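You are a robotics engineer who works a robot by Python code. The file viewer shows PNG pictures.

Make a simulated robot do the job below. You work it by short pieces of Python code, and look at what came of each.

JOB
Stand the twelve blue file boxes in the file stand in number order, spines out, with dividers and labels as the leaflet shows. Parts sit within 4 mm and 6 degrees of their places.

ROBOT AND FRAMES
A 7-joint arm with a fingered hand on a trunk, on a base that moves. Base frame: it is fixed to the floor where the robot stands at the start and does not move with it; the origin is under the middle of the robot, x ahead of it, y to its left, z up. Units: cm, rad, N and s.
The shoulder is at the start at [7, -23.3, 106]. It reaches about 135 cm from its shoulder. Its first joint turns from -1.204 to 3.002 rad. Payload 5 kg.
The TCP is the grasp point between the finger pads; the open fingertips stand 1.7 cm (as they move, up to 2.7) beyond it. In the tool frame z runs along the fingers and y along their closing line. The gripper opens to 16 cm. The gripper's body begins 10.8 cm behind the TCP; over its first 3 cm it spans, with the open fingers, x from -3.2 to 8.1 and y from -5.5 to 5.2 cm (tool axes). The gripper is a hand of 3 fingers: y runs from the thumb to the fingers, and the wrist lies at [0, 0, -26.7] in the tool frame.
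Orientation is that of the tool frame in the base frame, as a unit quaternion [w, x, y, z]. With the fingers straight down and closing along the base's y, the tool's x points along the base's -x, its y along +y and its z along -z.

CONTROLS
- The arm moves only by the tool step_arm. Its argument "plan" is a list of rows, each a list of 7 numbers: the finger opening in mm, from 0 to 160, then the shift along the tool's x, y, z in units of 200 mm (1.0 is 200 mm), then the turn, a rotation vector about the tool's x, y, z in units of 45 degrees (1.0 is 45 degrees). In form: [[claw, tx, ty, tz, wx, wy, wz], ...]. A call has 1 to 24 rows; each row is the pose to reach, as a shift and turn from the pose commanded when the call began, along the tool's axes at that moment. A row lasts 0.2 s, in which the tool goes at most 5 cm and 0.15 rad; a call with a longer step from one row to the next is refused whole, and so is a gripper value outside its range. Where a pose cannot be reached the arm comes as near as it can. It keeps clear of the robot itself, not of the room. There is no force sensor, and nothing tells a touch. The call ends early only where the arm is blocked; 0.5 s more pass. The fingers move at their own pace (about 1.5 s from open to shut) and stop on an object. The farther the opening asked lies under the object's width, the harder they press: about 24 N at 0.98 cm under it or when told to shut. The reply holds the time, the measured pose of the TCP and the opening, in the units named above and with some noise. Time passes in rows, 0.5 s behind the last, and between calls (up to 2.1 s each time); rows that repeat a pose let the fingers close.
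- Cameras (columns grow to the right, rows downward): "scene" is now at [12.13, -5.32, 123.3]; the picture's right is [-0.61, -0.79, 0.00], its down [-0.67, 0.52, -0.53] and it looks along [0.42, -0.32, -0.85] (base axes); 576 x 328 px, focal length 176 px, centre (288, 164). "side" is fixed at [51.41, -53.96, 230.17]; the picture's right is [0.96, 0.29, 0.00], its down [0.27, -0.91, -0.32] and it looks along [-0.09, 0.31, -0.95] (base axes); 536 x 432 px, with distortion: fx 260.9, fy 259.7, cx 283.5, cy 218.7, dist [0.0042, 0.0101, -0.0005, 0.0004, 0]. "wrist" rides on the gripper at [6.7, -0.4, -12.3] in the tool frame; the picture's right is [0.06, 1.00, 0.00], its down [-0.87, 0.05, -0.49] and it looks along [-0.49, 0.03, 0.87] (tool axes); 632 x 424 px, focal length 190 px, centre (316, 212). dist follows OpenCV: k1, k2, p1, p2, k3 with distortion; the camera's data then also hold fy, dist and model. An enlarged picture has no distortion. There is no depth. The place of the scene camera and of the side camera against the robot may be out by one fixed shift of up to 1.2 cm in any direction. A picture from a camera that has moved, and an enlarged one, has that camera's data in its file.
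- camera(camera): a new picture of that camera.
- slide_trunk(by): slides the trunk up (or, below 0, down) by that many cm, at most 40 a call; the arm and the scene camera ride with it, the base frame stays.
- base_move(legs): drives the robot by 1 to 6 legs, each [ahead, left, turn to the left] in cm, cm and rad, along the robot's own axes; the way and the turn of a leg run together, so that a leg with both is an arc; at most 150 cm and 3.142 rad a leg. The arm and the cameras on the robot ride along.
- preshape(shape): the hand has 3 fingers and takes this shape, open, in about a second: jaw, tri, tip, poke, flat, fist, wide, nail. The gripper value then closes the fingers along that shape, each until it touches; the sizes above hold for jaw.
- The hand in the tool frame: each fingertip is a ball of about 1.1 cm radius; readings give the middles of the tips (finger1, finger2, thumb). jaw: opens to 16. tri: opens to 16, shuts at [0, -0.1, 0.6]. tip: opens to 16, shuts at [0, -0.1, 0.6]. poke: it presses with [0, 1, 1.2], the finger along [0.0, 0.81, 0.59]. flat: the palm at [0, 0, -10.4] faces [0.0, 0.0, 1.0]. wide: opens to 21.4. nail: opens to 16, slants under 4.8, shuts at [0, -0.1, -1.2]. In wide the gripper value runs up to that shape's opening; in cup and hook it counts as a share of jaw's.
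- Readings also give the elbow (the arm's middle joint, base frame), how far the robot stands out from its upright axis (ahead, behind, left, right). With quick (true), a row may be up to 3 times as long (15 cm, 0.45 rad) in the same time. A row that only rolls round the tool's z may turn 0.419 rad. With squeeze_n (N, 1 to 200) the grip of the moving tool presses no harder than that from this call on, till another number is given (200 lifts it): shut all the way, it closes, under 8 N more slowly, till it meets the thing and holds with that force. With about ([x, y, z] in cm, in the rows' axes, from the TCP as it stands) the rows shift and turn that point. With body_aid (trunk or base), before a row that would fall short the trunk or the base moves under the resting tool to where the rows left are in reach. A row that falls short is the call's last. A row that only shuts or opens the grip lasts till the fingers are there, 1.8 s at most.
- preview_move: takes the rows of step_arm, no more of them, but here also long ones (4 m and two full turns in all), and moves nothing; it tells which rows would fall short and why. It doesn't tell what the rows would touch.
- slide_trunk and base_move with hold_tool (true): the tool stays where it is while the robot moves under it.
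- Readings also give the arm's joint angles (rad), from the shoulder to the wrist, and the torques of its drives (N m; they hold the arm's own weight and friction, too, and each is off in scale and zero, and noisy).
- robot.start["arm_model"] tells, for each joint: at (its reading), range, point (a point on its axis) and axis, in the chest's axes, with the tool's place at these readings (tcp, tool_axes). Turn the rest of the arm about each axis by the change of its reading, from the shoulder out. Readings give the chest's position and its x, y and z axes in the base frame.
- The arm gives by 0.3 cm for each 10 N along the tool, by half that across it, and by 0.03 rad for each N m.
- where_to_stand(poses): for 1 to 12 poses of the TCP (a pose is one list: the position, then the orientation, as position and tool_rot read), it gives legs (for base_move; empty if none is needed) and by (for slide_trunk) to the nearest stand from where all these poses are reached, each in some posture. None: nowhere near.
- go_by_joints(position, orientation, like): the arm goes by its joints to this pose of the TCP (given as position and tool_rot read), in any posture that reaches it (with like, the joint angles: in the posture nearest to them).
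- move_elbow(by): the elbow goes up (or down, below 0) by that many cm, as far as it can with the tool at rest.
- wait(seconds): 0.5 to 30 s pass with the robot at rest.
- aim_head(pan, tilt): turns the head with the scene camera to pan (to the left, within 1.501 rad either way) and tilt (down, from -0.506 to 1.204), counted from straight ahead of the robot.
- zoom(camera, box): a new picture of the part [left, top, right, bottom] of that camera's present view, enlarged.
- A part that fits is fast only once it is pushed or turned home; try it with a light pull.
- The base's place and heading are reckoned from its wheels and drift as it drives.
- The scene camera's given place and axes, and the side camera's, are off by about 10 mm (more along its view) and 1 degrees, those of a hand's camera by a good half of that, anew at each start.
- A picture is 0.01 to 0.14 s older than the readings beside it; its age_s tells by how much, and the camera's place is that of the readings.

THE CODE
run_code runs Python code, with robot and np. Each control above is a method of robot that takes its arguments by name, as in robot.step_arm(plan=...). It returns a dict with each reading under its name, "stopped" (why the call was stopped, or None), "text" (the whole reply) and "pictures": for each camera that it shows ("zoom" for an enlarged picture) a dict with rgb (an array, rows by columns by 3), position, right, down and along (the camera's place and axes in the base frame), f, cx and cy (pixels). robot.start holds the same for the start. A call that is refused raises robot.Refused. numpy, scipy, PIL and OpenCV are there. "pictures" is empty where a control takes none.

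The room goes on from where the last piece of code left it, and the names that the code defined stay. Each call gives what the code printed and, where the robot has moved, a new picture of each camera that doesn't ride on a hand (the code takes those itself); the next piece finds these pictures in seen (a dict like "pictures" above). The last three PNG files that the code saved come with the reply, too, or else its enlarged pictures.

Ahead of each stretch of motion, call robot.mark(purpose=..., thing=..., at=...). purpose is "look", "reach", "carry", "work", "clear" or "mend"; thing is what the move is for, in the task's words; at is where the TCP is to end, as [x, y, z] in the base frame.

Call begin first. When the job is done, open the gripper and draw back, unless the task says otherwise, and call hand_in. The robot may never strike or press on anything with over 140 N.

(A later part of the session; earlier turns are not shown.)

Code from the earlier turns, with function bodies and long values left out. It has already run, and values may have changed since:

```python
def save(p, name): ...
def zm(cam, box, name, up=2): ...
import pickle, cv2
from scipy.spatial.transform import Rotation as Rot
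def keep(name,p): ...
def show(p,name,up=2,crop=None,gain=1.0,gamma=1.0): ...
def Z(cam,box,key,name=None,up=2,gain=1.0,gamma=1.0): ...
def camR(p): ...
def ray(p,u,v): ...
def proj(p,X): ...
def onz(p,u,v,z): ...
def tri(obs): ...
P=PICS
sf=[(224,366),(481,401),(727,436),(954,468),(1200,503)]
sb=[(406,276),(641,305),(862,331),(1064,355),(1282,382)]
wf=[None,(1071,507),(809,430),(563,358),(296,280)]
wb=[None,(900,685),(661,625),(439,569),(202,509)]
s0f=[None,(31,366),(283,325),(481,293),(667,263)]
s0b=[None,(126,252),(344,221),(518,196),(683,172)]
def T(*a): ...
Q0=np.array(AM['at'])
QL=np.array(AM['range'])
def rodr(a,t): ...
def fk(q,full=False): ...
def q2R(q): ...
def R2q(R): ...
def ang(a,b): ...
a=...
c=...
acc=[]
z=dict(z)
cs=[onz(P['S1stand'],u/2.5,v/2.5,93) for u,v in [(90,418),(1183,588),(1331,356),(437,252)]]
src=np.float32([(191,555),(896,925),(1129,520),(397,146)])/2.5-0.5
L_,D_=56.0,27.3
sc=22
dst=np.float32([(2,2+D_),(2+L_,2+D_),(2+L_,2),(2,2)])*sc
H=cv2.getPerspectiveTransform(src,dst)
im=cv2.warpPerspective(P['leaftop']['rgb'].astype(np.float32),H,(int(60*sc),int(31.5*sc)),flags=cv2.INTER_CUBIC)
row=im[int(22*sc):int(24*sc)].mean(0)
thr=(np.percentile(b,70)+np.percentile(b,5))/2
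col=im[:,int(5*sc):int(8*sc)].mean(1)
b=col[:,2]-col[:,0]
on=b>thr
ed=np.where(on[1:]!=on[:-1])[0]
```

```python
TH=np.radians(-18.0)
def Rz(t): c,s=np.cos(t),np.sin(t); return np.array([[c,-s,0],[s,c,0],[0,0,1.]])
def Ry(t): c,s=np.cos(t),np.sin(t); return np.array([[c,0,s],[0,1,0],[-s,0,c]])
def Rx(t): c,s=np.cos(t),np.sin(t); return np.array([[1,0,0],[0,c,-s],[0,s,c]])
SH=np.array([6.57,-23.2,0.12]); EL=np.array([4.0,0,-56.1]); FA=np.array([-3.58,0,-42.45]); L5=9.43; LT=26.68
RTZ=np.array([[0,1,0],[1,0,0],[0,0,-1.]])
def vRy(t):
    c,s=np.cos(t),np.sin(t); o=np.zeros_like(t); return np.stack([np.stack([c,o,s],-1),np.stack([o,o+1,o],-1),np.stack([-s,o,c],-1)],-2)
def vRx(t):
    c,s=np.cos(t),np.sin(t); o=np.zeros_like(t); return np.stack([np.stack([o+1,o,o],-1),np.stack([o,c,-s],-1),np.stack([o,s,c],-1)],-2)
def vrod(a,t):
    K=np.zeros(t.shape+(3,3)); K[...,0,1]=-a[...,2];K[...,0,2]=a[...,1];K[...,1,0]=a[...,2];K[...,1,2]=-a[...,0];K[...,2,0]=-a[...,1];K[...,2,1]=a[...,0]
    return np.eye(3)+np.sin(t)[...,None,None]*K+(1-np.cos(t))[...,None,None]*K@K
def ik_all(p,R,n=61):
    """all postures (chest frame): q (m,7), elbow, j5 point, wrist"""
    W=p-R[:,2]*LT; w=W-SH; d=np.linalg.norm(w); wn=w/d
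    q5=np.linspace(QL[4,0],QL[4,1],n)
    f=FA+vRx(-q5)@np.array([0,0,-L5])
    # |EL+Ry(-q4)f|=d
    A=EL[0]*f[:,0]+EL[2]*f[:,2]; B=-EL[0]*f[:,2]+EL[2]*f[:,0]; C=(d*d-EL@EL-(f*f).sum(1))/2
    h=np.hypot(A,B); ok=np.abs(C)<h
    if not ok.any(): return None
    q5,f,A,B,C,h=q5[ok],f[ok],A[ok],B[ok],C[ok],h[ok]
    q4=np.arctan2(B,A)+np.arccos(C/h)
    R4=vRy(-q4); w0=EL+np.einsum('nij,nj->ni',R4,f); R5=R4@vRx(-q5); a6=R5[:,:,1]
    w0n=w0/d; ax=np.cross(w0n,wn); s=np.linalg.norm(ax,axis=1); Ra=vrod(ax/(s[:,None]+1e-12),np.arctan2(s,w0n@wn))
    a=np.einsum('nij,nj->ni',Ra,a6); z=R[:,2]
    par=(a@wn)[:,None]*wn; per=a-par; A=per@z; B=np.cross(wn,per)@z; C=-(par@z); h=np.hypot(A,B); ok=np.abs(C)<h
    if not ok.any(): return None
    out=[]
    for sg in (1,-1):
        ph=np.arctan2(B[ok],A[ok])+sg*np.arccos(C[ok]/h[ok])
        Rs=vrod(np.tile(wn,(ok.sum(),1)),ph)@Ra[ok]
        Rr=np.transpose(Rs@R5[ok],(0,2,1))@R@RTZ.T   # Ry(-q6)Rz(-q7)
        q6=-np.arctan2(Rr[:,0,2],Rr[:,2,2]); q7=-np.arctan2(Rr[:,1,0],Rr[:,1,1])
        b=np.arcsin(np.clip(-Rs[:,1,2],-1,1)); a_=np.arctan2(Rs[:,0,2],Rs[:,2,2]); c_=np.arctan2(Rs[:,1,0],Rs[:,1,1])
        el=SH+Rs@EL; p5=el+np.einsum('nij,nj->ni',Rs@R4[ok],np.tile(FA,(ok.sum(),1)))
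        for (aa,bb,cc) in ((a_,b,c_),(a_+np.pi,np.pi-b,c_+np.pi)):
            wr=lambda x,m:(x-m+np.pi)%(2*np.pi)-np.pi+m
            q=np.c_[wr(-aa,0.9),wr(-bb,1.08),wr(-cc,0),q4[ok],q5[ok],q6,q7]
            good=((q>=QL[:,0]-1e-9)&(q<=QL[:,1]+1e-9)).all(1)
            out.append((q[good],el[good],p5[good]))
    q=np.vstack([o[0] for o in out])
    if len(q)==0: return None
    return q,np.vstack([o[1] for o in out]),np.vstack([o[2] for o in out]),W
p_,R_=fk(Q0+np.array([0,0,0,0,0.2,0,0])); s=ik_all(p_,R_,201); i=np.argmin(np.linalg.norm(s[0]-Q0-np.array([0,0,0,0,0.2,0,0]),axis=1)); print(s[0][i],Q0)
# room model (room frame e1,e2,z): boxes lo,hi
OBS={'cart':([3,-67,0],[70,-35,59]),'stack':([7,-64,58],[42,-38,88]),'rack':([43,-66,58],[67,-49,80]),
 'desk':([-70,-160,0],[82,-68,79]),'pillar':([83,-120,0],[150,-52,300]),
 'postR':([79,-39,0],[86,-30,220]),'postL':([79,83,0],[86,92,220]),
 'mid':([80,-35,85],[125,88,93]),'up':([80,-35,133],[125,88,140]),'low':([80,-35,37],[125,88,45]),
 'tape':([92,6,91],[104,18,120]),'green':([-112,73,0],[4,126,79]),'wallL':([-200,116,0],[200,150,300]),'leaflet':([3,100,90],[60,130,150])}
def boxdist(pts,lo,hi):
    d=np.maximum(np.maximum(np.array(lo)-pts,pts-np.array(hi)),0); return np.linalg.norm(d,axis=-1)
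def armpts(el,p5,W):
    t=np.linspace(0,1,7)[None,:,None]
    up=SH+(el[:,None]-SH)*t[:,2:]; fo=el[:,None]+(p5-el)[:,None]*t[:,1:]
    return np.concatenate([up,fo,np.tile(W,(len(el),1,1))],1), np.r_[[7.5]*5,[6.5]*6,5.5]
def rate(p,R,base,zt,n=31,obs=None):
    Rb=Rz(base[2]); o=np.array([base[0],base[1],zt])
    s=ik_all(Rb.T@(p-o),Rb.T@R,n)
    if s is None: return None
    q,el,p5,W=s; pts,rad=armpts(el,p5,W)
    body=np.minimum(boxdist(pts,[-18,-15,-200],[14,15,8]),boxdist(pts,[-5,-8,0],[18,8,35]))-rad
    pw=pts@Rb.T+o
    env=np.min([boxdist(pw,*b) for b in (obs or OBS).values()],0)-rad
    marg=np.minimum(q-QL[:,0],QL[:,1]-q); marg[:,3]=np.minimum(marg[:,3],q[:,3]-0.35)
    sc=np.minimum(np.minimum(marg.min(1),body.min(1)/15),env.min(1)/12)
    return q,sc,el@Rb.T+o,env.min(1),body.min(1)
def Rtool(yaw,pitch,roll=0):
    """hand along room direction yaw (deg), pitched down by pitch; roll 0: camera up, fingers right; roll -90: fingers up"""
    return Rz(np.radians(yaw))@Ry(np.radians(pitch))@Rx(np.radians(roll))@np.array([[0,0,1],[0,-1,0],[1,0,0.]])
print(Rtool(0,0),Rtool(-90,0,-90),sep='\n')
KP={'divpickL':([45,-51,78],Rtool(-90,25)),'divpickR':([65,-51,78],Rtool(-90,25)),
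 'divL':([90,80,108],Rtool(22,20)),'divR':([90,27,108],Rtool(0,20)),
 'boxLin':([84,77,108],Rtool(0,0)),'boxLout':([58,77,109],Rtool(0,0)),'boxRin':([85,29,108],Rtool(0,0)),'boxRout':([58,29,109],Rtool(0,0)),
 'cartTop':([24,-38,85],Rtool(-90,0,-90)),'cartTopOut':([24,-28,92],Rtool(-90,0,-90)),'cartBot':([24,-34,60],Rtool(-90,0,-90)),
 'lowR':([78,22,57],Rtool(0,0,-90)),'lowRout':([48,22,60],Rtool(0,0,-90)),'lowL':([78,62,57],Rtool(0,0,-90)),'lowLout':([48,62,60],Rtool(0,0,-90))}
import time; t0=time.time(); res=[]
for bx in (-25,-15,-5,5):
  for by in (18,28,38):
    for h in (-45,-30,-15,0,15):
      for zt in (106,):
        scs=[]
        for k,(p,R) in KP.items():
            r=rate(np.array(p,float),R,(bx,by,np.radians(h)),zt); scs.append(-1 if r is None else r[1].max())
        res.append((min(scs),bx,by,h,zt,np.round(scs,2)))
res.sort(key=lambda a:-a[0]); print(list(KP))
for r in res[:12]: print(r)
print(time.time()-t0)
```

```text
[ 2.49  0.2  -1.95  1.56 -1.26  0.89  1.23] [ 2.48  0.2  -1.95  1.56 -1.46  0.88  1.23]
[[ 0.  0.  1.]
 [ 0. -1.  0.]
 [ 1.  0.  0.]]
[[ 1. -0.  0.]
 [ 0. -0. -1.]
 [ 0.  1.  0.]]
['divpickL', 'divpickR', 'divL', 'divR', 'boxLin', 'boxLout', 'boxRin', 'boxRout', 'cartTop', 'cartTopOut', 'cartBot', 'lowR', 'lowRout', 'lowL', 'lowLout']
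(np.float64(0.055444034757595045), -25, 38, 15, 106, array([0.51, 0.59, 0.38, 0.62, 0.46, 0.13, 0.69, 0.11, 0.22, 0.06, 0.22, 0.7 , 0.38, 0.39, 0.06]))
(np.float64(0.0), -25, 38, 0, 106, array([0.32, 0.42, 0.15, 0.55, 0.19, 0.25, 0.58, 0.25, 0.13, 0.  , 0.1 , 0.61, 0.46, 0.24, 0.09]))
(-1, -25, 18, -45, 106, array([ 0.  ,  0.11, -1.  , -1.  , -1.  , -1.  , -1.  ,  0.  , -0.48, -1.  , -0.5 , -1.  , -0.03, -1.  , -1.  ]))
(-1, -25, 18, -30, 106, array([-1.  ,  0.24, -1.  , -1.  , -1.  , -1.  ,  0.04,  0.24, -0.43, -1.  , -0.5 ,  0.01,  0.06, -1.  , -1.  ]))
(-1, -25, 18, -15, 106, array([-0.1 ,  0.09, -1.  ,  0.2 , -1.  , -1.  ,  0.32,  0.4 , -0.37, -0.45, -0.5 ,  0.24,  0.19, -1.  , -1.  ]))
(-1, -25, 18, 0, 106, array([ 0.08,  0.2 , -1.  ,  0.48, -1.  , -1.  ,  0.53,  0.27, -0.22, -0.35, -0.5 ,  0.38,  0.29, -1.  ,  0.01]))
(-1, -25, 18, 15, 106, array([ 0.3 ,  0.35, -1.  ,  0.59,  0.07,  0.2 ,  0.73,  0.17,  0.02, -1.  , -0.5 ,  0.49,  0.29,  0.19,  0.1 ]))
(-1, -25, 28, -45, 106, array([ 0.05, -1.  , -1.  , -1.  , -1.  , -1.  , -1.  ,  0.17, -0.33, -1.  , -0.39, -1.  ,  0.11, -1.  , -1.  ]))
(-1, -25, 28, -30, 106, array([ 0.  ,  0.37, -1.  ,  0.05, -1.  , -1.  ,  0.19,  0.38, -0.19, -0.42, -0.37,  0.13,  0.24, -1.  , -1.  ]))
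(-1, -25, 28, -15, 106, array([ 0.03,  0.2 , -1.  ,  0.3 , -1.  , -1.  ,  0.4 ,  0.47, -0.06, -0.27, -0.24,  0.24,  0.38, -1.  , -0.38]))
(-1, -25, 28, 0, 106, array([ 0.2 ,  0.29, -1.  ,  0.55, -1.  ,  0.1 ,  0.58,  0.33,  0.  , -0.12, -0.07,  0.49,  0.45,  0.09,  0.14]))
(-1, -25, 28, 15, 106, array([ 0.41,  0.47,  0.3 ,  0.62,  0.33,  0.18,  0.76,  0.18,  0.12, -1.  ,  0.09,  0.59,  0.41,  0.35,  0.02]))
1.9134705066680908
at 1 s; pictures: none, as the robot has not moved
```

```python
t0=time.time(); res=[]; keys=list(KP)
grid=[(bx,by,h,zt) for bx in (-45,-35,-25,-15,-5) for by in (20,30,40) for h in (-30,-15,0,15,30) for zt in (76,91,106,121,136)]
tab={}
for g in grid:
    scs=[]
    for k,(p,R) in KP.items():
        r=rate(np.array(p,float),R,(g[0],g[1],np.radians(g[2])),g[3],n=21); scs.append(-1 if r is None else r[1].max())
    tab[g]=np.array(scs)
print(time.time()-t0, keys)
def top(sel,n=6):
    idx=[keys.index(k) for k in sel]; r=sorted(tab.items(),key=lambda kv:-kv[1][idx].min())
    for g,s in r[:n]: print(g,s[idx])
print('div');top(keys[:4]); print('cart');top(['boxRin','boxRout','cartTop','cartTopOut','cartBot']); print('low');top(['boxLin','boxLout','lowR','lowRout','lowL','lowLout'])
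print('all, free trunk')
r=[]
for b in set(g[:3] for g in grid):
    s=np.array([tab[b+(zt,)] for zt in (76,91,106,121,136)]); r.append((s.max(0).min(),b,s.max(0),np.array((76,91,106,121,136))[s.argmax(0)]))
r.sort(key=lambda a:-a[0])
for x in r[:6]: print(x[1],x[2],x[3])
```

```text
11.958457231521606 ['divpickL', 'divpickR', 'divL', 'divR', 'boxLin', 'boxLout', 'boxRin', 'boxRout', 'cartTop', 'cartTopOut', 'cartBot', 'lowR', 'lowRout', 'lowL', 'lowLout']
div
(-35, 40, 30, 91) [0.51 0.72 0.55 0.66]
(-35, 40, 30, 106) [0.51 0.66 0.6  0.75]
(-25, 30, 30, 106) [0.51 0.72 0.51 0.59]
(-25, 40, 30, 106) [0.51 0.74 0.57 0.59]
(-25, 40, 30, 121) [0.51 0.74 0.59 0.71]
(-15, 30, 30, 121) [0.51 0.63 0.54 0.53]
cart
(-45, 40, 30, 76) [0.89 0.48 0.49 0.42 0.46]
(-45, 40, 30, 91) [0.83 0.47 0.49 0.37 0.49]
(-45, 40, 30, 121) [0.63 0.43 0.49 0.42 0.36]
(-45, 40, 30, 136) [0.74 0.55 0.41 0.36 0.35]
(-45, 30, 30, 76) [0.84 0.46 0.39 0.34 0.37]
(-45, 30, 30, 106) [0.52 0.46 0.43 0.3  0.31]
low
(-45, 40, 30, 106) [0.51 0.42 0.82 0.6  0.49 0.29]
(-45, 40, 30, 91) [0.45 0.43 0.96 0.39 0.77 0.26]
(-45, 40, 30, 76) [0.24 0.47 0.94 0.25 0.86 0.24]
(-35, 30, 15, 106) [0.25 0.37 0.63 0.55 0.31 0.19]
(-35, 40, 30, 121) [0.62 0.23 0.73 0.59 0.39 0.19]
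(-35, 40, 30, 106) [0.65 0.21 0.83 0.44 0.55 0.18]
all, free trunk
(-35, 40, 30) [0.51 0.72 0.6  0.75 0.66 0.25 0.85 0.35 0.45 0.33 0.41 0.83 0.59 0.69 0.23] [ 76  91 106 106  91  76 136 136 121 121  91  91 121  76 136]
(-45, 40, 30) [0.51 0.25 0.22 0.84 0.51 0.47 0.89 0.55 0.54 0.42 0.49 0.96 0.65 0.86 0.29] [ 76  91 121 106 106  76  76 136 106 121  91  91 121  76 106]
(-35, 30, 30) [0.51 0.74 0.46 0.74 0.54 0.3  0.87 0.39 0.35 0.24 0.32 0.79 0.51 0.69 0.2 ] [ 76  76 121 121 121  76  91 136 121 136  91  91 121  76 136]
(-35, 40, 15) [0.51 0.62 0.36 0.68 0.42 0.36 0.77 0.46 0.35 0.29 0.29 0.88 0.59 0.66 0.17] [ 76  91 121  91 106  76 106 136  76  76  76  91 121  76 121]
(-25, 40, 0) [0.51 0.54 0.2  0.58 0.23 0.26 0.61 0.39 0.25 0.18 0.14 0.73 0.59 0.46 0.15] [136 121 106 106 106  91 136 136  76  76 136  91 121  76 121]
(-25, 40, 30) [0.51 0.74 0.59 0.71 0.61 0.14 0.71 0.18 0.39 0.22 0.28 0.73 0.55 0.43 0.15] [ 76  76 121 136  76  76 136  76 121 136  91 106 121  76 106]
at 1 s; pictures: none, as the robot has not moved
```

```python
B=(-33,38,np.radians(28))
for zt in (106,):
  for k,(p,R) in KP.items():
    r=rate(np.array(p,float),R,B,zt,n=61)
    if r is None: print(k,None); continue
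    q,sc,el,env,body=r
    print(k, 'n',len(q))
    for m,nm in ((el[:,2]<zt,'down'),(el[:,2]>=zt,'up')):
        if m.any():
            i=np.where(m)[0][np.argmax(sc[m])]; print('   ',nm,round(sc[i],2),q[i],el[i],round(env[i]),round(body[i]))
```

```text
divpickL n 185
    down 0.51 [1.58 0.39 1.86 1.64 0.15 0.03 0.02] [ 39.91  22.25 105.45] 6 11
    up 0.51 [ 1.81  0.47  2.04  1.64 -0.15  0.03 -0.18] [ 39.03  17.48 115.69] 6 12
divpickR n 101
    down 0.74 [1.51 0.49 1.81 1.11 0.24 0.42 0.15] [ 39.65  16.4  102.31] 9 13
    up 0.62 [ 1.6   0.52  1.95  1.12  0.05  0.44 -0.02] [ 39.69  15.33 106.19] 9 13
divL n 30
    down 0.56 [ 1.29  0.25 -0.56  1.02 -0.29 -0.98  2.41] [36.55 35.58 94.08] 12 8
    up 0.55 [ 1.93  0.35 -2.02  0.98 -0.59 -0.39 -2.43] [ 36.26  30.6  123.44] 12 9
divR n 62
    down 0.73 [ 0.9   0.57  0.05  1.55 -0.39 -1.28  2.23] [32.73 11.97 79.96] 16 12
    up 0.46 [ 1.99  1.09 -1.83  1.51 -0.78 -0.71 -2.54] [ 30.39  -8.76 117.08] 16 17
boxLin n 36
    down 0.62 [ 1.36  0.35 -1.25  1.17  0.64 -1.19  2.31] [37.89 31.92 96.23] 17 9
    up 0.62 [ 1.79  0.36 -1.83  1.17 -0.64 -1.19 -2.38] [ 37.89  31.24 116.74] 17 9
boxLout n 58
    down 0.18 [ 1.42  0.42 -1.22  1.76 -0.64 -1.83 -2.81] [39.04 28.04 99.41] 18 10
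    up 0.19 [ 1.69  0.45 -1.75  1.77  0.49 -1.82  2.79] [ 39.32  26.62 111.84] 18 11
boxRin n 14
    down 0.77 [ 0.68  0.64 -0.09  1.75  0.2  -0.99  1.95] [27.12  6.27 73.38] 21 12
    up 0.36 [-0.73  2.21  0.44  1.75 -0.2  -0.99 -2.39] [ 27.12  -6.32 129.63] 21 15
boxRout n 73
    down 0.17 [ 0.64  0.91 -0.05  2.34 -1.27 -1.47 -2.72] [25.51 -7.26 80.85] 23 15
    up 0.17 [ 1.8   1.28 -1.99  2.34  1.27 -1.47  2.06] [ 25.51 -16.9  108.98] 22 18
cartTop n 66
    down 0.33 [ 0.22  0.17  1.03  2.18  1.12 -0.34 -0.81] [ 1.97 16.04 53.13] 21 5
    up 0.32 [ 1.69  0.28  2.23  2.19 -0.73 -0.27 -1.28] [ 39.14  29.16 110.12] 21 10
cartTopOut n 60
    down 0.16 [ 0.34  0.14  0.84  2.35  1.27 -0.24 -1.1 ] [ 7.23 20.88 55.04] 31 4
    up 0.16 [ 2.02  0.24  2.39  2.35 -1.03 -0.21 -1.35] [ 35.16  30.14 126.7 ] 31 9
cartBot n 48
    down 0.32 [ 1.09 -0.    2.24  1.93 -0.39  0.1  -0.88] [27.87 40.78 77.76] 22 5
lowR n 45
    down 0.81 [ 0.15  0.69 -0.35  1.49  0.64 -0.34  0.64] [ 9.06 -4.97 62.93] 23 12
lowRout n 38
    down 0.42 [-0.33  0.69 -0.35  2.09  1.03 -0.38  0.31] [ -9.19 -15.11  63.26] 16 12
lowL n 52
    down 0.54 [ 1.14  0.45 -2.    1.1   0.93 -1.18  1.34] [34.8  24.06 82.9 ] 26 10
lowLout n 40
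    down 0.18 [ 0.21  0.16 -0.76  1.73  1.27 -0.31 -0.12] [-0.71 22.09 52.1 ] 7 3
at 1 s; pictures: none, as the robot has not moved
```

```python
robot.mark(purpose='reach', thing='dividers', at=[46,61,116])
r=robot.base_move(legs=[[-21.0,47.5,0.14]])
print(r['text'])
keep('S2',r['pictures']['scene']) if 'scene' in r['pictures'] else None
robot.mark(purpose='look', thing='file boxes on the cart', at=[float(x) for x in r['position']])
r=robot.aim_head(pan=-1.25, tilt=0.45)
print(r['text']); LAST=r
```

```text
time_s: 4.8
position: [43.93, 59.46, 116.13]
tool_rot: [-0.001, -0.073, 0.997, 0.001]
opening: 16.01
shape: jaw
fingertips: [[1.47, 9.0, 0.57], [-1.47, 8.96, 0.65], [-0.04, -9.16, 0.52]]
joint angles: [2.484, 0.204, -1.946, 1.562, -1.461, 0.885, 1.232]
joint torques: [28.28, 6.76, 7.19, -10.2, -0.04, -0.08, -0.11]
elbow: [22.5, 20.86, 149.24]
trunk travel left (down, up): [-45.0, 49.0]
robot x, y, heading: [-23.96, 45.82, 0.146]
stands out: [75.5, 28.0, 28.0, 40.3]
chest position: [-23.48, 45.38, 106.09]
chest axes: [[0.9892, 0.1462, -0.0039], [-0.1462, 0.9892, 0.0017], [0.0041, -0.0011, 1.0]]
head pan, tilt: [-0.002, 0.349]
time_s: 6.7
position: [43.92, 59.33, 116.26]
tool_rot: [-0.001, -0.073, 0.997, 0.001]
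opening: 16.01
shape: jaw
fingertips: [[1.47, 9.0, 0.57], [-1.47, 8.96, 0.65], [-0.04, -9.16, 0.52]]
joint angles: [2.484, 0.204, -1.946, 1.562, -1.461, 0.885, 1.232]
joint torques: [29.94, 8.34, 8.79, -9.49, -0.07, -0.24, -0.11]
elbow: [22.05, 20.88, 149.23]
trunk travel left (down, up): [-45.0, 49.0]
robot x, y, heading: [-23.95, 45.79, 0.146]
stands out: [75.6, 28.0, 28.0, 40.4]
chest position: [-23.56, 45.24, 105.95]
chest axes: [[0.9893, 0.146, -0.004], [-0.146, 0.9893, 0.002], [0.0043, -0.0014, 1.0]]
head pan, tilt: [-1.25, 0.452]
at 7 s; pictures: scene, side
```

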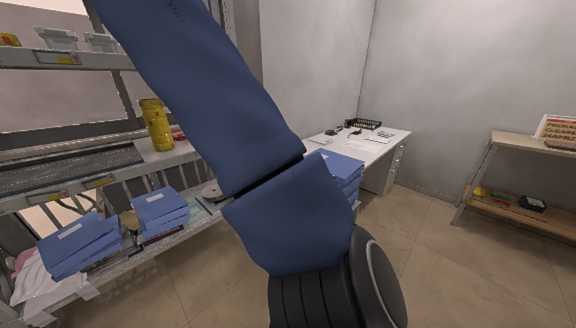

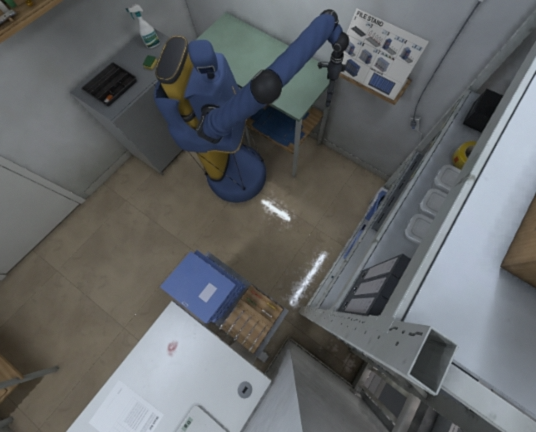

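```python
keep('S2b',seen['scene'])
RR=Rz(TH)   # room -> base
def toroom(p): return np.asarray(p,float)@RR
def tobase(p): return np.asarray(p,float)@RR.T
for nm,a in dict(h5=(('Drack',815,607,2.5),('S0cart',526,178,2)),h4=(('Drack',735,546,2.5),('S0cart',555,217,2)),
   k4lo=(('Drack',703,567,2.5),('S0cart',607,103,2)),k4hi=(('Drack',683,600,2.5),('S0cart',640,74,2)),
   k3lo=(('Drack',617,497,2.5),('S0cart',643,153,2)),k3hi=(('Drack',596,530,2.5),('S0cart',676,121,2))).items():
    X,e=T(*a); print(nm,toroom(X),e)
for u,v in [(250,645),(335,715),(423,782),(510,852),(598,923)]: print(toroom(onz(P['Drack'],u/2.5,v/2.5,77)))
for u,v in [(497,366),(577,425),(656,485),(735,546),(815,607),(315,625),(393,688),(473,751),(553,818)]: print(toroom(onz(P['Drack'],u/2.5,v/2.5,61.5)))
def state(r):
    return np.array(r['position'],float), q2R(r['tool_rot'])
def rows_from(p0,R0,poses):
    rows=[]
    for g,p,R in poses:
        t=R0.T@(np.asarray(p)-p0)/20.0; w=Rot.from_matrix(R0.T@R).as_rotvec()/(np.pi/4)
        rows.append([float(g)]+[float(x) for x in t]+[float(x) for x in w])
    return rows
p0,R0=state(LAST)
tgt=(tobase([60,-30,92]),RR@Rtool(-90,30))
pv=robot.preview_move(plan=rows_from(p0,R0,[(60,tobase([55,20,105]),RR@Rtool(-20,45,60)),(60,)+tgt]))
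print(pv)
print(robot.where_to_stand(poses=[[float(x) for x in tgt[0]]+R2q(tgt[1])]))
```

```text
h5 [ 63.43 -49.41  62.09] [0.09, 0.09]
h4 [ 58.58 -49.3   62.36] [0.2, 0.2]
k4lo [ 58.52 -49.8   73.45] [0.42, 0.42]
k4hi [ 58.58 -51.4   75.48] [0.23, 0.23]
k3lo [ 53.45 -49.62  73.29] [0.49, 0.49]
k3hi [ 53.62 -51.18  75.48] [0.39, 0.39]
[ 43.59 -64.06  77.  ]
[ 48.56 -64.14  77.  ]
[ 53.49 -64.04  77.  ]
[ 58.4  -64.06  77.  ]
[ 63.31 -64.09  77.  ]
[ 43.36 -49.57  61.5 ]
[ 48.44 -49.5   61.5 ]
[ 53.44 -49.49  61.5 ]
[ 58.41 -49.52  61.5 ]
[ 63.37 -49.53  61.5 ]
[ 43.44 -64.4   61.5 ]
[ 48.42 -64.45  61.5 ]
[ 53.43 -64.44  61.5 ]
[ 58.48 -64.57  61.5 ]
{'stopped': None, 'text': 'would fall short: row 2 (row 2: joint 3, 5 at its end (1 is at the shoulder); short by 47.3 cm and 0.977 rad; another posture of the arm reaches the last pose; with body_aid the robot looks for a place from which the rows are in reach)\nfingertips at the last pose, as now bent (base frame): [[38.8, -45.3, 93.2], [39.3, -43.9, 90.6], [56.4, -50.1, 92.0]]', 'would fall short': 'row 2 (row 2: joint 3, 5 at its end (1 is at the shoulder); short by 47.3 cm and 0.977 rad; another posture of the arm reaches the last pose; with body_aid the robot looks for a place from which the rows are in reach)', 'fingertips at the last pose, as now bent (base frame)': [[38.8, -45.3, 93.2], [39.3, -43.9, 90.6], [56.4, -50.1, 92.0]], 'pictures': {}}
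{'stopped': None, 'text': 'legs: []\nby: 0.0', 'legs': [], 'by': 0.0, 'pictures': {}}
at 7 s; pictures: scene, side
```

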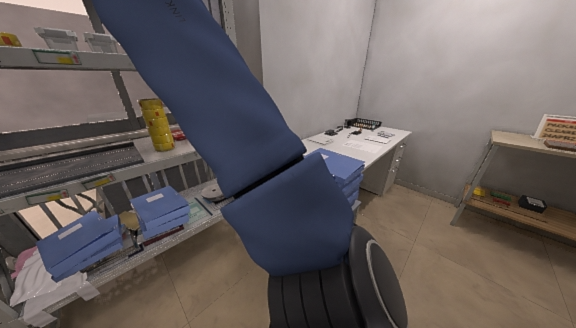

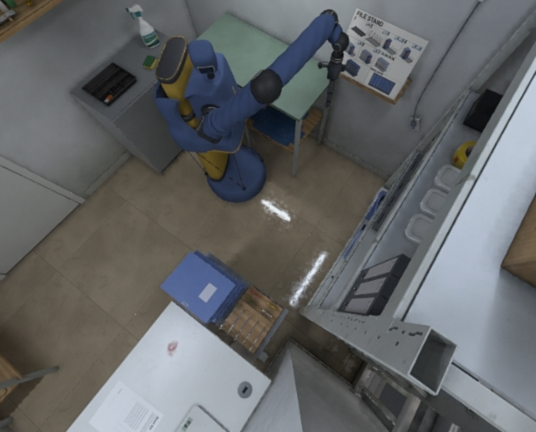

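```python
def chest(r):
    Rc=np.array(r['chest axes'],float).T; U,_,V=np.linalg.svd(Rc); return np.array(r['chest position'],float),U@V
def fk_room(q,r=None):
    o,Rc=chest(r or LAST); p,R,pts,axs=fk(q,True)
    return toroom(o+Rc@p), RR.T@Rc@R, toroom(o+pts@Rc.T)
def rate_now(p,R,r=None,n=61,obs=None):
    o,Rc=chest(r or LAST); orr=toroom(o); h=np.arctan2(Rc[1,0],Rc[0,0])-TH
    return rate(np.array(p,float),R,(orr[0],orr[1],h),orr[2],n,obs)
def jline(qa,qb,n=11,pr=True):
    pa=fk_room(qa)[0]; pb=fk_room(qb)[0]; out=[]
    for s in np.linspace(0,1,n):
        q=qa+(qb-qa)*s; p,R,pts=fk_room(q); d=p-pa; u=(pb-pa)/np.linalg.norm(pb-pa); dev=np.linalg.norm(d-u*np.clip(d@u,0,np.linalg.norm(pb-pa)))
        out.append(dev)
        if pr: print(round(s,2),p.round(0),R[:,2],R[:,0],'el',pts[3].round(0),round(dev))
    return max(out)
qn=np.array(LAST['joint angles'])
print(toroom(chest(LAST)[0]),toroom(LAST['position']),fk_room(qn)[0])
for name,(p,R) in dict(pre=([57,-32,80],Rtool(-70,15)),grasp=([63.4,-49.5,71.5],Rtool(-70,10)),putL=([89,80,102],Rtool(20,10)),put3=([89,51,102],Rtool(20,10)),putR=([89,27,102],Rtool(-20,10)),g1=([43.4,-49.5,71.5],Rtool(-110,10))).items():
    q,sc,el,env,body=rate_now(p,R,n=25); print(name)
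    for i in np.argsort(el[:,2])[::max(1,len(q)//9)]: print('  ',q[i],round(sc[i],2),el[i].round(0),round(env[i]),round(body[i]),round(jline(qn,q[i],pr=False)))
```

```text
[-36.39  35.75 105.95] [ 23.44  70.   116.26] [ 22.91  69.99 116.67]
pre
   [ 0.5   0.34  0.64  1.65  1.22 -0.53  0.9 ] 0.24 [14. 12. 62.] 25 8 57
   [ 0.68  0.17  0.88  1.68  0.98 -0.36  0.75] 0.38 [18. 23. 65.] 25 6 64
   [ 0.11  0.98  0.39  1.61 -1.47 -1.94 -2.12] 0.0 [  7. -22.  77.] 9 17 42
   [-0.05  1.1   0.35  1.67 -1.1  -1.82 -2.32] 0.18 [  5. -26.  82.] 5 18 44
   [ 1.18 -0.04  1.49  1.73  0.37 -0.11  0.35] 0.37 [27. 39. 85.] 25 6 83
   [-0.34  1.25  0.32  1.74 -0.24 -1.74 -2.87] 0.1 [  2. -31.  89.] 1 19 47
   [ 1.39 -0.03  1.73  1.74  0.12 -0.08  0.19] 0.37 [30. 40. 95.] 25 7 90
   [-0.13  1.47 -0.29  1.68  0.98 -1.8   2.61] 0.2 [  7. -31.  99.] 6 19 48
   [ 1.43  1.5  -2.01  1.63  1.34 -1.89  2.4 ] 0.12 [ 11. -29. 103.] 10 19 50
   [ 1.76  0.12  2.17  1.73 -0.37 -0.11 -0.13] 0.39 [ 33.  33. 114.] 25 8 101
   [ 2.    0.34  2.48  1.71 -0.73 -0.23 -0.37] 0.09 [ 33.  21. 125.] 25 10 106
grasp
   [ 0.46  0.52  0.77  1.2   0.86 -0.39  1.35] 0.61 [14.  1. 65.] 13 11 62
   [ 0.7   0.36  1.12  1.24  0.61 -0.15  1.  ] 0.6 [21. 12. 68.] 13 9 69
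   [ 0.06  1.    0.07  1.18  0.98 -1.08  2.16] 0.49 [  6. -22.  76.] 8 17 57
   [1.11 0.29 1.66 1.28 0.12 0.02 0.45] 0.63 [31. 21. 82.] 13 9 83
   [1.21 0.3  1.78 1.28 0.   0.03 0.32] 0.66 [33. 21. 87.] 13 10 87
   [-0.18  1.34 -0.1   1.28  0.12 -1.36 -2.96] 0.05 [  5. -30.  93.] 2 19 56
   [ 1.39  0.36  2.02  1.28 -0.24  0.    0.05] 0.54 [35. 19. 95.] 13 11 93
   [ 0.2   1.46 -0.56  1.26 -0.49 -1.33 -2.29] 0.35 [  9. -30.  99.] 4 19 52
   [ 1.09  1.48 -1.53  1.22 -0.73 -1.27 -1.98] 0.49 [ 12. -28. 102.] 6 19 45
   [ 1.66  0.55  2.42  1.24 -0.61 -0.15 -0.37] 0.15 [ 36.  10. 107.] 13 13 101
putL
   [ 1.14 -0.02 -0.24  0.92  0.24 -0.69  1.67] 0.34 [26. 43. 86.] 13 5 51
   [ 1.19  0.13 -0.56  0.93  0.12 -0.74  2.09] 0.46 [30. 37. 88.] 13 7 43
   [ 1.28  0.24 -0.84  0.94  0.   -0.76  2.45] 0.55 [33. 32. 93.] 13 8 37
   [ 1.4   0.31 -1.13  0.93 -0.12 -0.74  2.81] 0.19 [34. 29. 98.] 13 9 30
put3
   [ 0.9   0.13  0.15  1.39 -0.12 -0.9   1.61] 0.4 [25. 31. 75.] 15 6 44
   [ 0.96 -0.08  0.4   1.39  0.   -0.92  1.19] 0.25 [22. 42. 77.] 15 4 52
   [ 0.92  0.41 -0.2   1.38 -0.24 -0.85  2.14] 0.63 [29. 18. 78.] 15 10 36
   [ 1.07 -0.26  0.68  1.39  0.12 -0.9   0.78] 0.14 [19. 51. 83.] 15 3 62
   [ 1.7   0.84 -1.73  1.38 -0.24 -0.62 -2.89] 0.11 [ 33.   1. 111.] 15 15 18
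   [ 2.11  0.64 -2.5   1.39 -0.12 -0.55 -2.37] 0.07 [ 31.   8. 127.] 15 12 13
   [-1.03  2.5   0.64  1.39 -0.12 -0.55 -2.37] 0.06 [ 31.   8. 127.] 15 12 70
   [ 2.09 -0.25  2.42  1.38  0.24 -0.62 -1.  ] 0.15 [ 19.  50. 131.] 15 3 118
putR
   [ 0.98  0.02  0.26  1.37  0.86 -0.62  0.87] 0.34 [24. 37. 78.] 15 5 58
   [ 0.98  0.6  -0.57  1.37  0.86 -1.15  1.71] 0.61 [30. 10. 83.] 15 12 44
   [ 1.17 -0.28  0.8   1.4   0.61 -0.35  0.45] 0.13 [20. 52. 87.] 15 3 73
   [ 1.1   0.79 -0.86  1.41  0.49 -1.29  2.29] 0.71 [31.  1. 90.] 15 14 39
   [ 1.17  0.85 -0.96  1.43  0.24 -1.32  2.58] 0.42 [31. -1. 93.] 15 15 36
   [ 1.21  0.87 -1.01  1.43  0.12 -1.33  2.72] 0.28 [31. -2. 94.] 15 15 34
   [ 1.29  0.9  -1.11  1.43 -0.12 -1.33  3.  ] 0.0 [31. -3. 97.] 15 15 32
   [ 1.47  0.92 -1.32  1.41 -0.49 -1.29 -2.85] 0.15 [ 32.  -3. 103.] 15 15 27
   [ 1.65  0.9  -1.56  1.38 -0.73 -1.23 -2.5 ] 0.5 [ 32.  -2. 109.] 15 15 22
   [ 1.91 -0.35  2.12  1.43 -0.12 -0.17 -0.42] 0.05 [ 19.  55. 122.] 15 3 106
   [ 2.1  -0.19  2.51  1.42 -0.37 -0.22 -0.7 ] 0.06 [ 21.  47. 131.] 15 3 114
g1
   [ 0.6   0.51  0.83  1.11  1.47 -0.07  1.26] 0.0 [19.  4. 68.] 11 11 70
   [0.76 0.4  1.09 1.18 1.22 0.21 1.13] 0.24 [23. 11. 71.] 11 10 73
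   [0.9  0.34 1.31 1.24 0.98 0.4  0.97] 0.49 [27. 16. 75.] 11 9 78
   [1.03 0.3  1.49 1.28 0.73 0.52 0.81] 0.63 [29. 19. 80.] 11 9 81
   [1.15 0.29 1.65 1.32 0.49 0.59 0.65] 0.64 [32. 21. 84.] 11 10 84
   [1.25 0.3  1.79 1.33 0.24 0.63 0.48] 0.67 [33. 22. 89.] 11 10 87
   [1.35 0.33 1.93 1.34 0.   0.65 0.31] 0.63 [35. 21. 93.] 11 11 89
   [ 1.44  0.37  2.08  1.33 -0.24  0.63  0.15] 0.49 [35. 19. 98.] 11 11 91
   [ 1.53  0.43  2.22  1.32 -0.49  0.59 -0.02] 0.35 [ 36.  16. 102.] 11 12 92
   [ 1.61  0.51  2.37  1.28 -0.73  0.52 -0.18] 0.19 [ 36.  12. 105.] 11 13 93
   [ 1.7   0.62  2.55  1.24 -0.98  0.4  -0.35] 0.02 [ 35.   7. 108.] 11 13 93
at 7 s; pictures: none, as the robot has not moved
```

```python
q,sc,el,env,body=rate_now([48,-14,90],Rtool(-65,25),n=41)
for i in np.argsort(el[:,2])[::max(1,len(q)//14)]: print('  ',q[i],round(sc[i],2),el[i].round(0),round(env[i]),round(body[i]),round(jline(qn,q[i],pr=False)))
jline(qn,np.array([0.5,0.4,0.6,1.8,1.1,-0.6,0.9]))
# a two-leg way: which via postures keep both legs near straight?
rng=np.random.default_rng(0); qb=np.array([0.55,0.3,0.65,1.8,1.0,-0.55,0.8]); best=[]
p_,R_,_=fk_room(qn); q,sc,el,env,body=rate_now(p_,R_,n=21)
for i in np.argsort(el[:,2]): print('now',q[i],el[i].round(0),round(body[i]))
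```

```text
[ 0.8   0.03  0.64  2.07  1.47 -0.41  0.19] 0.0 [20. 33. 69.] 35 4 64
   [ 0.88 -0.06  0.75  2.08  1.32 -0.36  0.17] 0.15 [20. 39. 72.] 30 3 69
   [ 0.97 -0.15  0.87  2.09  1.17 -0.32  0.14] 0.21 [20. 44. 76.] 26 3 73
   [ 1.07 -0.22  0.99  2.1   1.03 -0.27  0.11] 0.18 [20. 48. 81.] 22 3 78
   [ 1.18 -0.28  1.13  2.11  0.88 -0.24  0.07] 0.12 [21. 52. 87.] 21 3 83
   [ 1.3  -0.32  1.27  2.12  0.73 -0.21  0.03] 0.08 [21. 54. 93.] 21 3 87
   [ 1.43 -0.35  1.42  2.12  0.59 -0.18 -0.01] 0.05 [21. 56. 99.] 24 3 92
   [ 1.56 -0.36  1.57  2.13  0.44 -0.16 -0.06] 0.04 [ 21.  56. 105.] 28 3 95
   [ 1.69 -0.35  1.72  2.13  0.29 -0.15 -0.11] 0.05 [ 21.  56. 112.] 33 3 99
   [ 1.81 -0.32  1.87  2.13  0.15 -0.14 -0.15] 0.08 [ 21.  54. 118.] 38 3 101
   [ 1.93 -0.28  2.01  2.13  0.   -0.14 -0.2 ] 0.12 [ 21.  52. 124.] 38 3 104
   [ 2.04 -0.22  2.14  2.13 -0.15 -0.14 -0.25] 0.18 [ 21.  48. 129.] 38 3 105
   [ 2.14 -0.15  2.27  2.13 -0.29 -0.15 -0.3 ] 0.23 [ 21.  44. 134.] 38 3 106
   [ 2.23 -0.06  2.38  2.13 -0.44 -0.16 -0.34] 0.19 [ 21.  39. 138.] 38 4 107
   [-0.55  2.43 -0.08  2.07 -1.47 -0.41 -0.59] 0.0 [ 19.  -4. 140.] 38 13 35
   [-0.56  2.5  -0.13  2.08 -1.39 -0.39 -0.58] 0.07 [ 19.  -1. 142.] 38 13 35
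   [-0.57  2.56 -0.18  2.08 -1.32 -0.36 -0.57] 0.01 [ 19.   2. 143.] 38 12 35
0.0 [ 23.  70. 117.] [ 0.  0. -1.] [-0.9  -0.44 -0.  ] el [ 15.  26. 149.] 0
0.1 [ 16.  83. 114.] [-0.14  0.28 -0.95] [-0.68 -0.73 -0.12] el [ 22.  29. 142.] 15
0.2 [  8.  93. 120.] [-0.36  0.57 -0.74] [-0.52 -0.78 -0.35] el [ 27.  30. 134.] 28
0.3 [  4.  97. 132.] [-0.53  0.77 -0.34] [-0.53 -0.62 -0.57] el [ 31.  31. 125.] 37
0.4 [  8.  94. 148.] [-0.54  0.83  0.17] [-0.7  -0.32 -0.64] el [ 34.  31. 115.] 42
0.5 [ 22.  82. 160.] [-0.32  0.71  0.63] [-0.89  0.01 -0.46] el [ 35.  29. 105.] 45
0.6 [ 41.  64. 164.] [0.06 0.43 0.9 ] [-0.95  0.29 -0.08] el [34. 27. 95.] 51
0.7 [ 60.  40. 155.] [0.43 0.04 0.9 ] [-0.82  0.43  0.38] el [32. 23. 85.] 53
0.8 [ 70.  14. 138.] [ 0.66 -0.36  0.66] [-0.53  0.39  0.75] el [28. 19. 76.] 44
0.9 [ 69. -11. 115.] [ 0.66 -0.69  0.29] [-0.22  0.19  0.96] el [22. 14. 69.] 25
1.0 [ 58. -31.  94.] [ 0.47 -0.88 -0.08] [-0.02 -0.1   0.99] el [15.  9. 63.] 0
now [ 2.48  0.21 -1.95  1.56 -1.47  0.89  1.23] [ 15.  27. 149.] 6
now [ 2.56  0.18 -2.07  1.59 -1.32  0.96  1.28] [ 12.  26. 152.] 6
now [ 2.63  0.15 -2.17  1.61 -1.17  1.02  1.34] [  8.  26. 154.] 5
now [ 2.68  0.12 -2.26  1.63 -1.03  1.07  1.41] [  6.  27. 155.] 5
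now [ 2.73  0.09 -2.34  1.65 -0.88  1.1   1.49] [  3.  27. 156.] 5
now [ 2.77  0.06 -2.41  1.66 -0.73  1.13  1.57] [  1.  27. 157.] 5
now [ 2.81  0.03 -2.48  1.67 -0.59  1.15  1.65] [ -1.  28. 158.] 5
now [ 2.84 -0.   -2.55  1.68 -0.44  1.17  1.73] [ -3.  29. 159.] 5
at 7 s; pictures: none, as the robot has not moved
```

```python
LOG=[]
def upd(r,tag=''):
    global LAST
    LAST=r; LOG.append((tag,{k:v for k,v in r.items() if k not in('pictures','text')}))
    p,R=state(r); Rr=RR.T@R
    print(tag,'t',r['time_s'],'stop',r['stopped'],'room',toroom(p),'ypr',ypr(Rr),'open',r['opening'],'q',np.array(r['joint angles']),'el',toroom(r['elbow']).round(0),'zc',r['chest position'][2])
    return r
def ypr(Rr):
    M=Rr@np.array([[0,0,1],[0,-1,0],[1,0,0.]]).T
    return Rot.from_matrix(M).as_euler('ZYX',degrees=True)
def mark(purpose,thing,p): robot.mark(purpose=purpose,thing=thing,at=[round(float(x),1) for x in tobase(p)])
def gbj(p,R,like,tag='gbj'):
    return upd(robot.go_by_joints(position=[float(x) for x in tobase(p)],orientation=R2q(RR@R),like=[float(x) for x in like]),tag)
pL,RL=np.array([55,-17,85.]),Rtool(-70,18)
q,sc,el,env,body=rate_now(pL,RL,n=41)
for i in np.argsort(el[:,2])[:12]: print('  ',q[i],round(sc[i],2),el[i].round(0),round(env[i]),round(body[i]))
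m=el[:,2]<85; i=np.where(m)[0][np.argmax(sc[m])]; print(q[i])
mark('reach','divider',pL)
try:
    gbj(pL,RL,q[i])
except robot.Refused as e: print('refused',e)
```

```text
[ 0.62  0.19  0.5   1.81  1.47 -0.41  0.62] 0.0 [17. 22. 64.] 27 6
   [ 0.66  0.14  0.56  1.82  1.39 -0.37  0.61] 0.07 [17. 25. 64.] 28 5
   [ 0.69  0.09  0.62  1.83  1.32 -0.33  0.59] 0.15 [17. 28. 65.] 28 4
   [ 0.73  0.04  0.68  1.84  1.25 -0.29  0.56] 0.22 [17. 31. 66.] 28 4
   [ 0.77 -0.01  0.75  1.85  1.17 -0.25  0.54] 0.23 [18. 34. 68.] 28 3
   [ 0.82 -0.05  0.81  1.86  1.1  -0.22  0.51] 0.21 [18. 37. 70.] 28 3
   [ 0.86 -0.09  0.88  1.86  1.03 -0.19  0.49] 0.2 [18. 40. 71.] 28 3
   [ 0.91 -0.13  0.95  1.87  0.95 -0.16  0.46] 0.19 [19. 42. 74.] 27 3
   [ 0.96 -0.17  1.02  1.88  0.88 -0.13  0.43] 0.19 [19. 44. 76.] 25 3
   [ 1.02 -0.19  1.09  1.88  0.81 -0.1   0.4 ] 0.19 [20. 46. 78.] 24 3
   [ 1.07 -0.22  1.16  1.89  0.73 -0.08  0.37] 0.18 [20. 48. 81.] 23 3
   [ 1.13 -0.24  1.23  1.89  0.66 -0.06  0.34] 0.16 [21. 49. 84.] 22 3
[ 0.77 -0.01  0.75  1.85  1.17 -0.25  0.54]
refused it found no way there; nothing moved
at 7 s; pictures: scene, side
```

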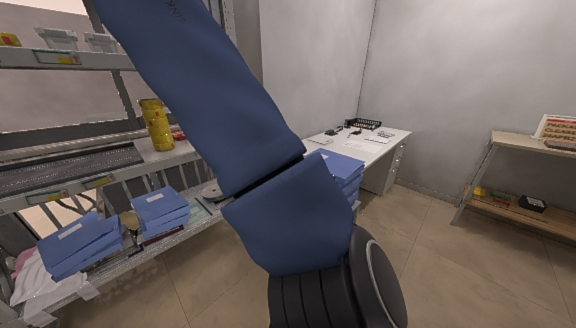

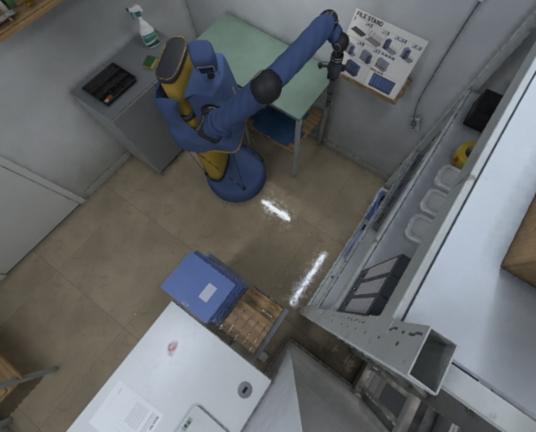

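```python
def handpts(p,R,open_=16):
    loc=np.array([[0,open_/2+1,0],[0,-open_/2-1,0],[0,0,-13],[6.7,0,-12],[0,0,-20],[0,0,-26.7]]); rad=np.array([2,2,5.5,2.5,4.5,5.5])
    return p+loc@R.T,rad
def clear_q(q,obs=None,open_=16):
    p,R,pts=fk_room(q); hp,hr=handpts(p,R,open_)
    t=np.linspace(0,1,6)[:,None]; ap=np.vstack([pts[1]+(pts[3]-pts[1])*t[2:],pts[3]+(pts[4]-pts[3])*t[1:]]); ar=np.r_[[7.5]*4,[6.5]*5]
    A=np.vstack([hp,ap]); rad=np.r_[hr,ar]
    return min((boxdist(A,*b)-rad).min() for b in (obs or OBS).values())
def leg(qa,qb,n=9):
    ps=np.array([fk_room(qa+(qb-qa)*s)[0] for s in np.linspace(0,1,n)]); d=ps-ps[0]; L=np.linalg.norm(d[-1]); u=d[-1]/L
    dev=np.linalg.norm(d-np.outer(np.clip(d@u,0,L),u),axis=1).max(); sink=min(ps[0,2],ps[-1,2])-ps[:,2].min()
    return dev,sink,np.linalg.norm(np.diff(ps,axis=0),axis=1).sum()
qb=np.array([0.73,0.04,0.68,1.84,1.25,-0.29,0.56])
from scipy.optimize import minimize
def cost(qv):
    a=leg(qn,qv); b=leg(qv,qb)
    lim=np.maximum(0,0.25-np.minimum(qv-QL[:,0],QL[:,1]-qv)).sum()
    cl=min(clear_q(qv),clear_q((qv+qn)/2),clear_q((qv+qb)/2))
    return a[2]+b[2]+20*(max(0,a[0]-15)+max(0,b[0]-15)+max(0,a[1]-3)+max(0,b[1]-3)+max(0,8-cl))+500*lim+15*(np.linalg.norm(qv-qn)+np.linalg.norm(qv-qb))
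t0=time.time(); sols=[]
for s0 in ([1.3,0.6,-1.0,1.7,-0.3,-0.2,1.2],[0.9,0.5,-0.5,1.7,0,-0.8,1.6],[1.5,0.8,-1.5,1.8,0,0,1]):
    o=minimize(cost,s0,method='Powell',options=dict(maxfev=900)); sols.append(o)
    p,R,pts=fk_room(o.x); print(round(o.fun),o.x,p,ypr(R),leg(qn,o.x),leg(o.x,qb),clear_q(o.x),time.time()-t0)
```

```text
429 [ 2.12  1.25 -1.02  1.7  -0.3  -0.2   0.95] [ 44.54  18.08 180.07] [  45.71  -44.59 -136.95] (np.float64(20.660282932747823), np.float64(0.0), np.float64(98.61639200575766)) (np.float64(15.065584060934249), np.float64(0.0), np.float64(138.67189444738688)) 27.335715761421973 3.4584782123565674
476 [ 1.74  0.97 -0.92  1.69 -0.53 -1.11  0.88] [ 69.78  30.41 153.4 ] [   1.95  -15.5  -121.27] (np.float64(23.834038090684118), np.float64(0.0), np.float64(92.99210752358216)) (np.float64(14.999998669329385), np.float64(0.0), np.float64(123.10419825325128)) 8.000011839392789 11.512630462646484
458 [ 2.38  1.25 -1.5   1.8  -0.    0.    0.97] [ 38.08  31.24 175.02] [  70.72  -41.32 -155.68] (np.float64(16.571132172310666), np.float64(0.0), np.float64(82.12111012129719)) (np.float64(20.34653802356335), np.float64(0.0), np.float64(156.63636961145292)) 29.74570778431456 20.124953508377075
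at 7 s; pictures: none, as the robot has not moved
```

```python
rng=np.random.default_rng(1); out=[]; t0=time.time()
lo=np.array([0.3,0.1,-1.2,1.0,-1.2,-1.7,0.2]); hi=np.array([1.3,1.1,0.2,2.2,1.2,1.2,2.2])
for it in range(6000):
    qv=rng.uniform(lo,hi); p,R,pts=fk_room(qv)
    if not(15<p[0]<68 and -5<p[1]<75 and 85<p[2]<135 and pts[3][2]<90): continue
    a=leg(qn,qv,5)
    if a[0]<24 and a[1]<4: out.append((a[0],a[2],qv,p,ypr(R),pts[3]))
print(len(out),time.time()-t0)
out.sort(key=lambda a:a[0])
for o in out[:25]: print(round(o[0]),round(o[1]),o[2],o[3].round(0),o[4].round(0),o[5].round(0))
```

```text
341 6.966145753860474
8 29 [ 1.17  0.55 -1.12  1.65 -0.6   1.19  1.01] [17. 75. 99.] [157. -10. -98.] [33. 15. 88.]
9 65 [ 0.81  1.02 -0.22  1.64 -0.62  0.78  0.97] [ 55.  38. 121.] [  96.  -16. -114.] [ 23. -14.  88.]
9 66 [ 0.9   1.   -0.14  1.67 -0.62  0.86  1.24] [ 49.  36. 131.] [ 104.  -20. -109.] [ 24. -12.  90.]
9 75 [ 0.38  1.03  0.13  1.58 -1.07  0.73  1.68] [56. 26. 95.] [ 89.   0. -44.] [ 14. -19.  81.]
10 36 [ 1.07  0.83 -0.93  1.68 -1.02  0.96  1.8 ] [31. 61. 89.] [136.   7. -33.] [30. -1. 88.]
10 53 [ 0.8   1.06 -0.04  2.02 -0.74  0.62  1.23] [ 35.  42. 127.] [ 101.   -7. -114.] [ 22. -16.  89.]
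10 77 [ 0.81  1.05  0.16  1.81 -0.86  0.21  0.56] [ 56.  27. 135.] [  67.  -14. -142.] [ 22. -16.  90.]
10 52 [ 0.93  1.01 -0.86  1.5  -0.57  1.18  1.52] [48. 48. 93.] [119.  -9. -63.] [ 25. -11.  89.]
10 35 [ 0.99  0.64 -0.97  1.7  -0.81  0.96  1.19] [21. 72. 89.] [143.  -5. -74.] [30.  8. 82.]
10 79 [ 0.73  0.87  0.19  1.62 -1.02  0.47  1.5 ] [ 60.  31. 120.] [ 80. -14. -71.] [23. -9. 82.]
10 69 [ 0.91  0.96 -0.17  1.72 -0.51  0.57  0.7 ] [ 53.  40. 133.] [  91.  -24. -138.] [ 25. -10.  89.]
10 65 [ 0.73  0.93  0.12  1.8  -0.93  0.67  1.66] [ 46.  36. 124.] [ 98. -13. -75.] [ 22. -11.  84.]
10 62 [ 0.93  0.93  0.16  1.95 -1.04  0.55  1.46] [ 36.  36. 135.] [  97.   -9. -101.] [ 26. -10.  89.]
10 60 [ 0.8   1.04  0.11  2.09 -0.74  0.37  1.92] [ 36.  39. 134.] [ 89. -13. -81.] [ 22. -15.  89.]
10 38 [ 1.03  0.69 -0.85  1.54 -1.16  0.93  0.3 ] [33. 65. 88.] [ 136.    4. -111.] [30.  6. 85.]
11 69 [ 0.8   0.95  0.04  1.99 -0.78 -0.02  1.96] [ 52.  39. 130.] [ 66. -13. -64.] [ 23. -11.  86.]
11 70 [ 0.56  1.09 -0.27  1.55 -0.8   0.8   0.26] [58. 34. 93.] [  92.   -0. -130.] [ 17. -19.  85.]
11 83 [ 0.59  1.05  0.15  1.78 -0.53  0.36  0.63] [ 60.  27. 128.] [  69.  -22. -134.] [ 18. -18.  85.]
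11 70 [ 0.77  0.91  0.15  1.77 -0.9   0.7   1.79] [ 47.  34. 128.] [ 99. -18. -71.] [ 23. -10.  84.]
11 48 [ 0.64  1.06 -0.29  1.93 -0.94  0.62  1.86] [39. 46. 97.] [105.  10. -48.] [ 19. -16.  85.]
11 66 [ 0.82  1.05 -0.17  1.95 -0.88 -0.23  0.27] [ 61.  39. 115.] [  52.    7. -161.] [ 22. -15.  89.]
11 52 [ 0.8   1.06 -0.49  1.88 -0.4   0.46  1.7 ] [ 49.  51. 111.] [ 90.  -9. -73.] [ 22. -15.  88.]
11 74 [ 0.83  0.89 -0.08  1.59 -0.83  0.41  0.41] [ 64.  39. 119.] [  78.  -12. -134.] [25. -8. 85.]
11 50 [ 0.97  0.89 -0.2   1.9  -0.88  1.11  0.58] [ 26.  43. 126.] [ 135.   -6. -147.] [27. -7. 89.]
11 67 [ 0.76  1.07 -0.57  1.43 -0.67  0.94  1.32] [60. 38. 92.] [ 97.  -4. -71.] [ 21. -15.  87.]
at 7 s; pictures: none, as the robot has not moved
```

```python
def cost2(qv):
    a=leg(qn,qv,5); b=leg(qv,qb,5); p,R,pts=fk_room(qv)
    lim=np.maximum(0,0.25-np.minimum(qv-QL[:,0],QL[:,1]-qv)).sum()
    return a[2]+b[2]+20*(max(0,a[0]-15.5)+max(0,b[0]-15.5)+max(0,a[1]-3)+max(0,b[1]-3)+max(0,p[0]-62))+500*lim+15*(np.linalg.norm(qv-qn)+np.linalg.norm(qv-qb))
t0=time.time()
for s0 in ([0.38,1.03,0.13,1.58,-1.07,0.73,1.68],[0.6,0.8,-0.1,1.8,-0.5,-0.2,1.5]):
    o=minimize(cost2,s0,method='SLSQP',options=dict(maxiter=60))
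    p,R,pts=fk_room(o.x); print(round(o.fun),o.x,p,ypr(R),pts[3],np.array(leg(qn,o.x)),np.array(leg(o.x,qb)),clear_q(o.x),time.time()-t0)
    qv=o.x
jline(qn,qv,6); jline(qv,qb,6)
print([round(clear_q(qn+(qv-qn)*s)) for s in np.linspace(0,1,9)],[round(clear_q(qv+(qb-qv)*s)) for s in np.linspace(0,1,9)])
```

```text
268 [ 0.38  1.01  0.57  1.28 -0.81  1.33  0.79] [ 54.51  -6.31 121.12] [  98.55  -42.56 -126.32] [ 13.43 -19.68  81.15] [ 16.48   0.28 114.54] [16.2   0.   64.22] 7.224928053420829 2.098198890686035
345 [ 0.37  0.78  1.02  2.26 -1.22 -0.77  0.44] [ 49.23  -7.   122.25] [   2.54  -11.76 -140.62] [ 12.33 -12.44  71.6 ] [ 18.38   3.56 125.38] [17.22  0.   63.39] 18.059263254756278 5.9351630210876465
0.0 [ 23.  70. 117.] [ 0.  0. -1.] [-0.9  -0.44 -0.  ] el [ 15.  26. 149.] 0
0.2 [ 14.  80. 114.] [-0.18  0.36 -0.92] [-0.57 -0.8  -0.2 ] el [ 29.  27. 132.] 13
0.4 [ 18.  79. 123.] [-0.25  0.79 -0.55] [-0.52 -0.59 -0.61] el [ 36.  22. 112.] 12
0.6 [ 36.  63. 130.] [ 0.09  0.99 -0.08] [-0.61 -0.01 -0.79] el [34. 13. 93.] 16
0.8 [ 53.  31. 127.] [0.68 0.71 0.17] [-0.39  0.55 -0.74] el [26.  1. 78.] 17
1.0 [ 49.  -7. 122.] [0.98 0.04 0.2 ] [ 0.13  0.64 -0.76] el [ 12. -12.  72.] 0
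0.0 [ 49.  -7. 122.] [0.98 0.04 0.2 ] [ 0.13  0.64 -0.76] el [ 12. -12.  72.] 0
0.2 [ 52. -10. 128.] [ 0.89 -0.02  0.46] [ 0.16  0.95 -0.27] el [14. -5. 68.] 7
0.4 [ 53. -18. 128.] [ 0.76 -0.28  0.59] [0.13 0.95 0.3 ] el [16.  4. 65.] 13
0.6 [ 55. -25. 119.] [ 0.63 -0.62  0.47] [0.08 0.65 0.75] el [17. 13. 64.] 17
0.8 [ 56. -26. 103.] [ 0.49 -0.86  0.13] [0.07 0.19 0.98] el [17. 22. 64.] 14
1.0 [ 55. -17.  85.] [ 0.32 -0.89 -0.31] [ 0.11 -0.29  0.95] el [17. 31. 66.] 0
[20, 15, 14, 17, 24, 33, 24, 24, 18] [18, 21, 23, 22, 19, 17, 15, 13, 15]
at 7 s; pictures: none, as the robot has not moved
```

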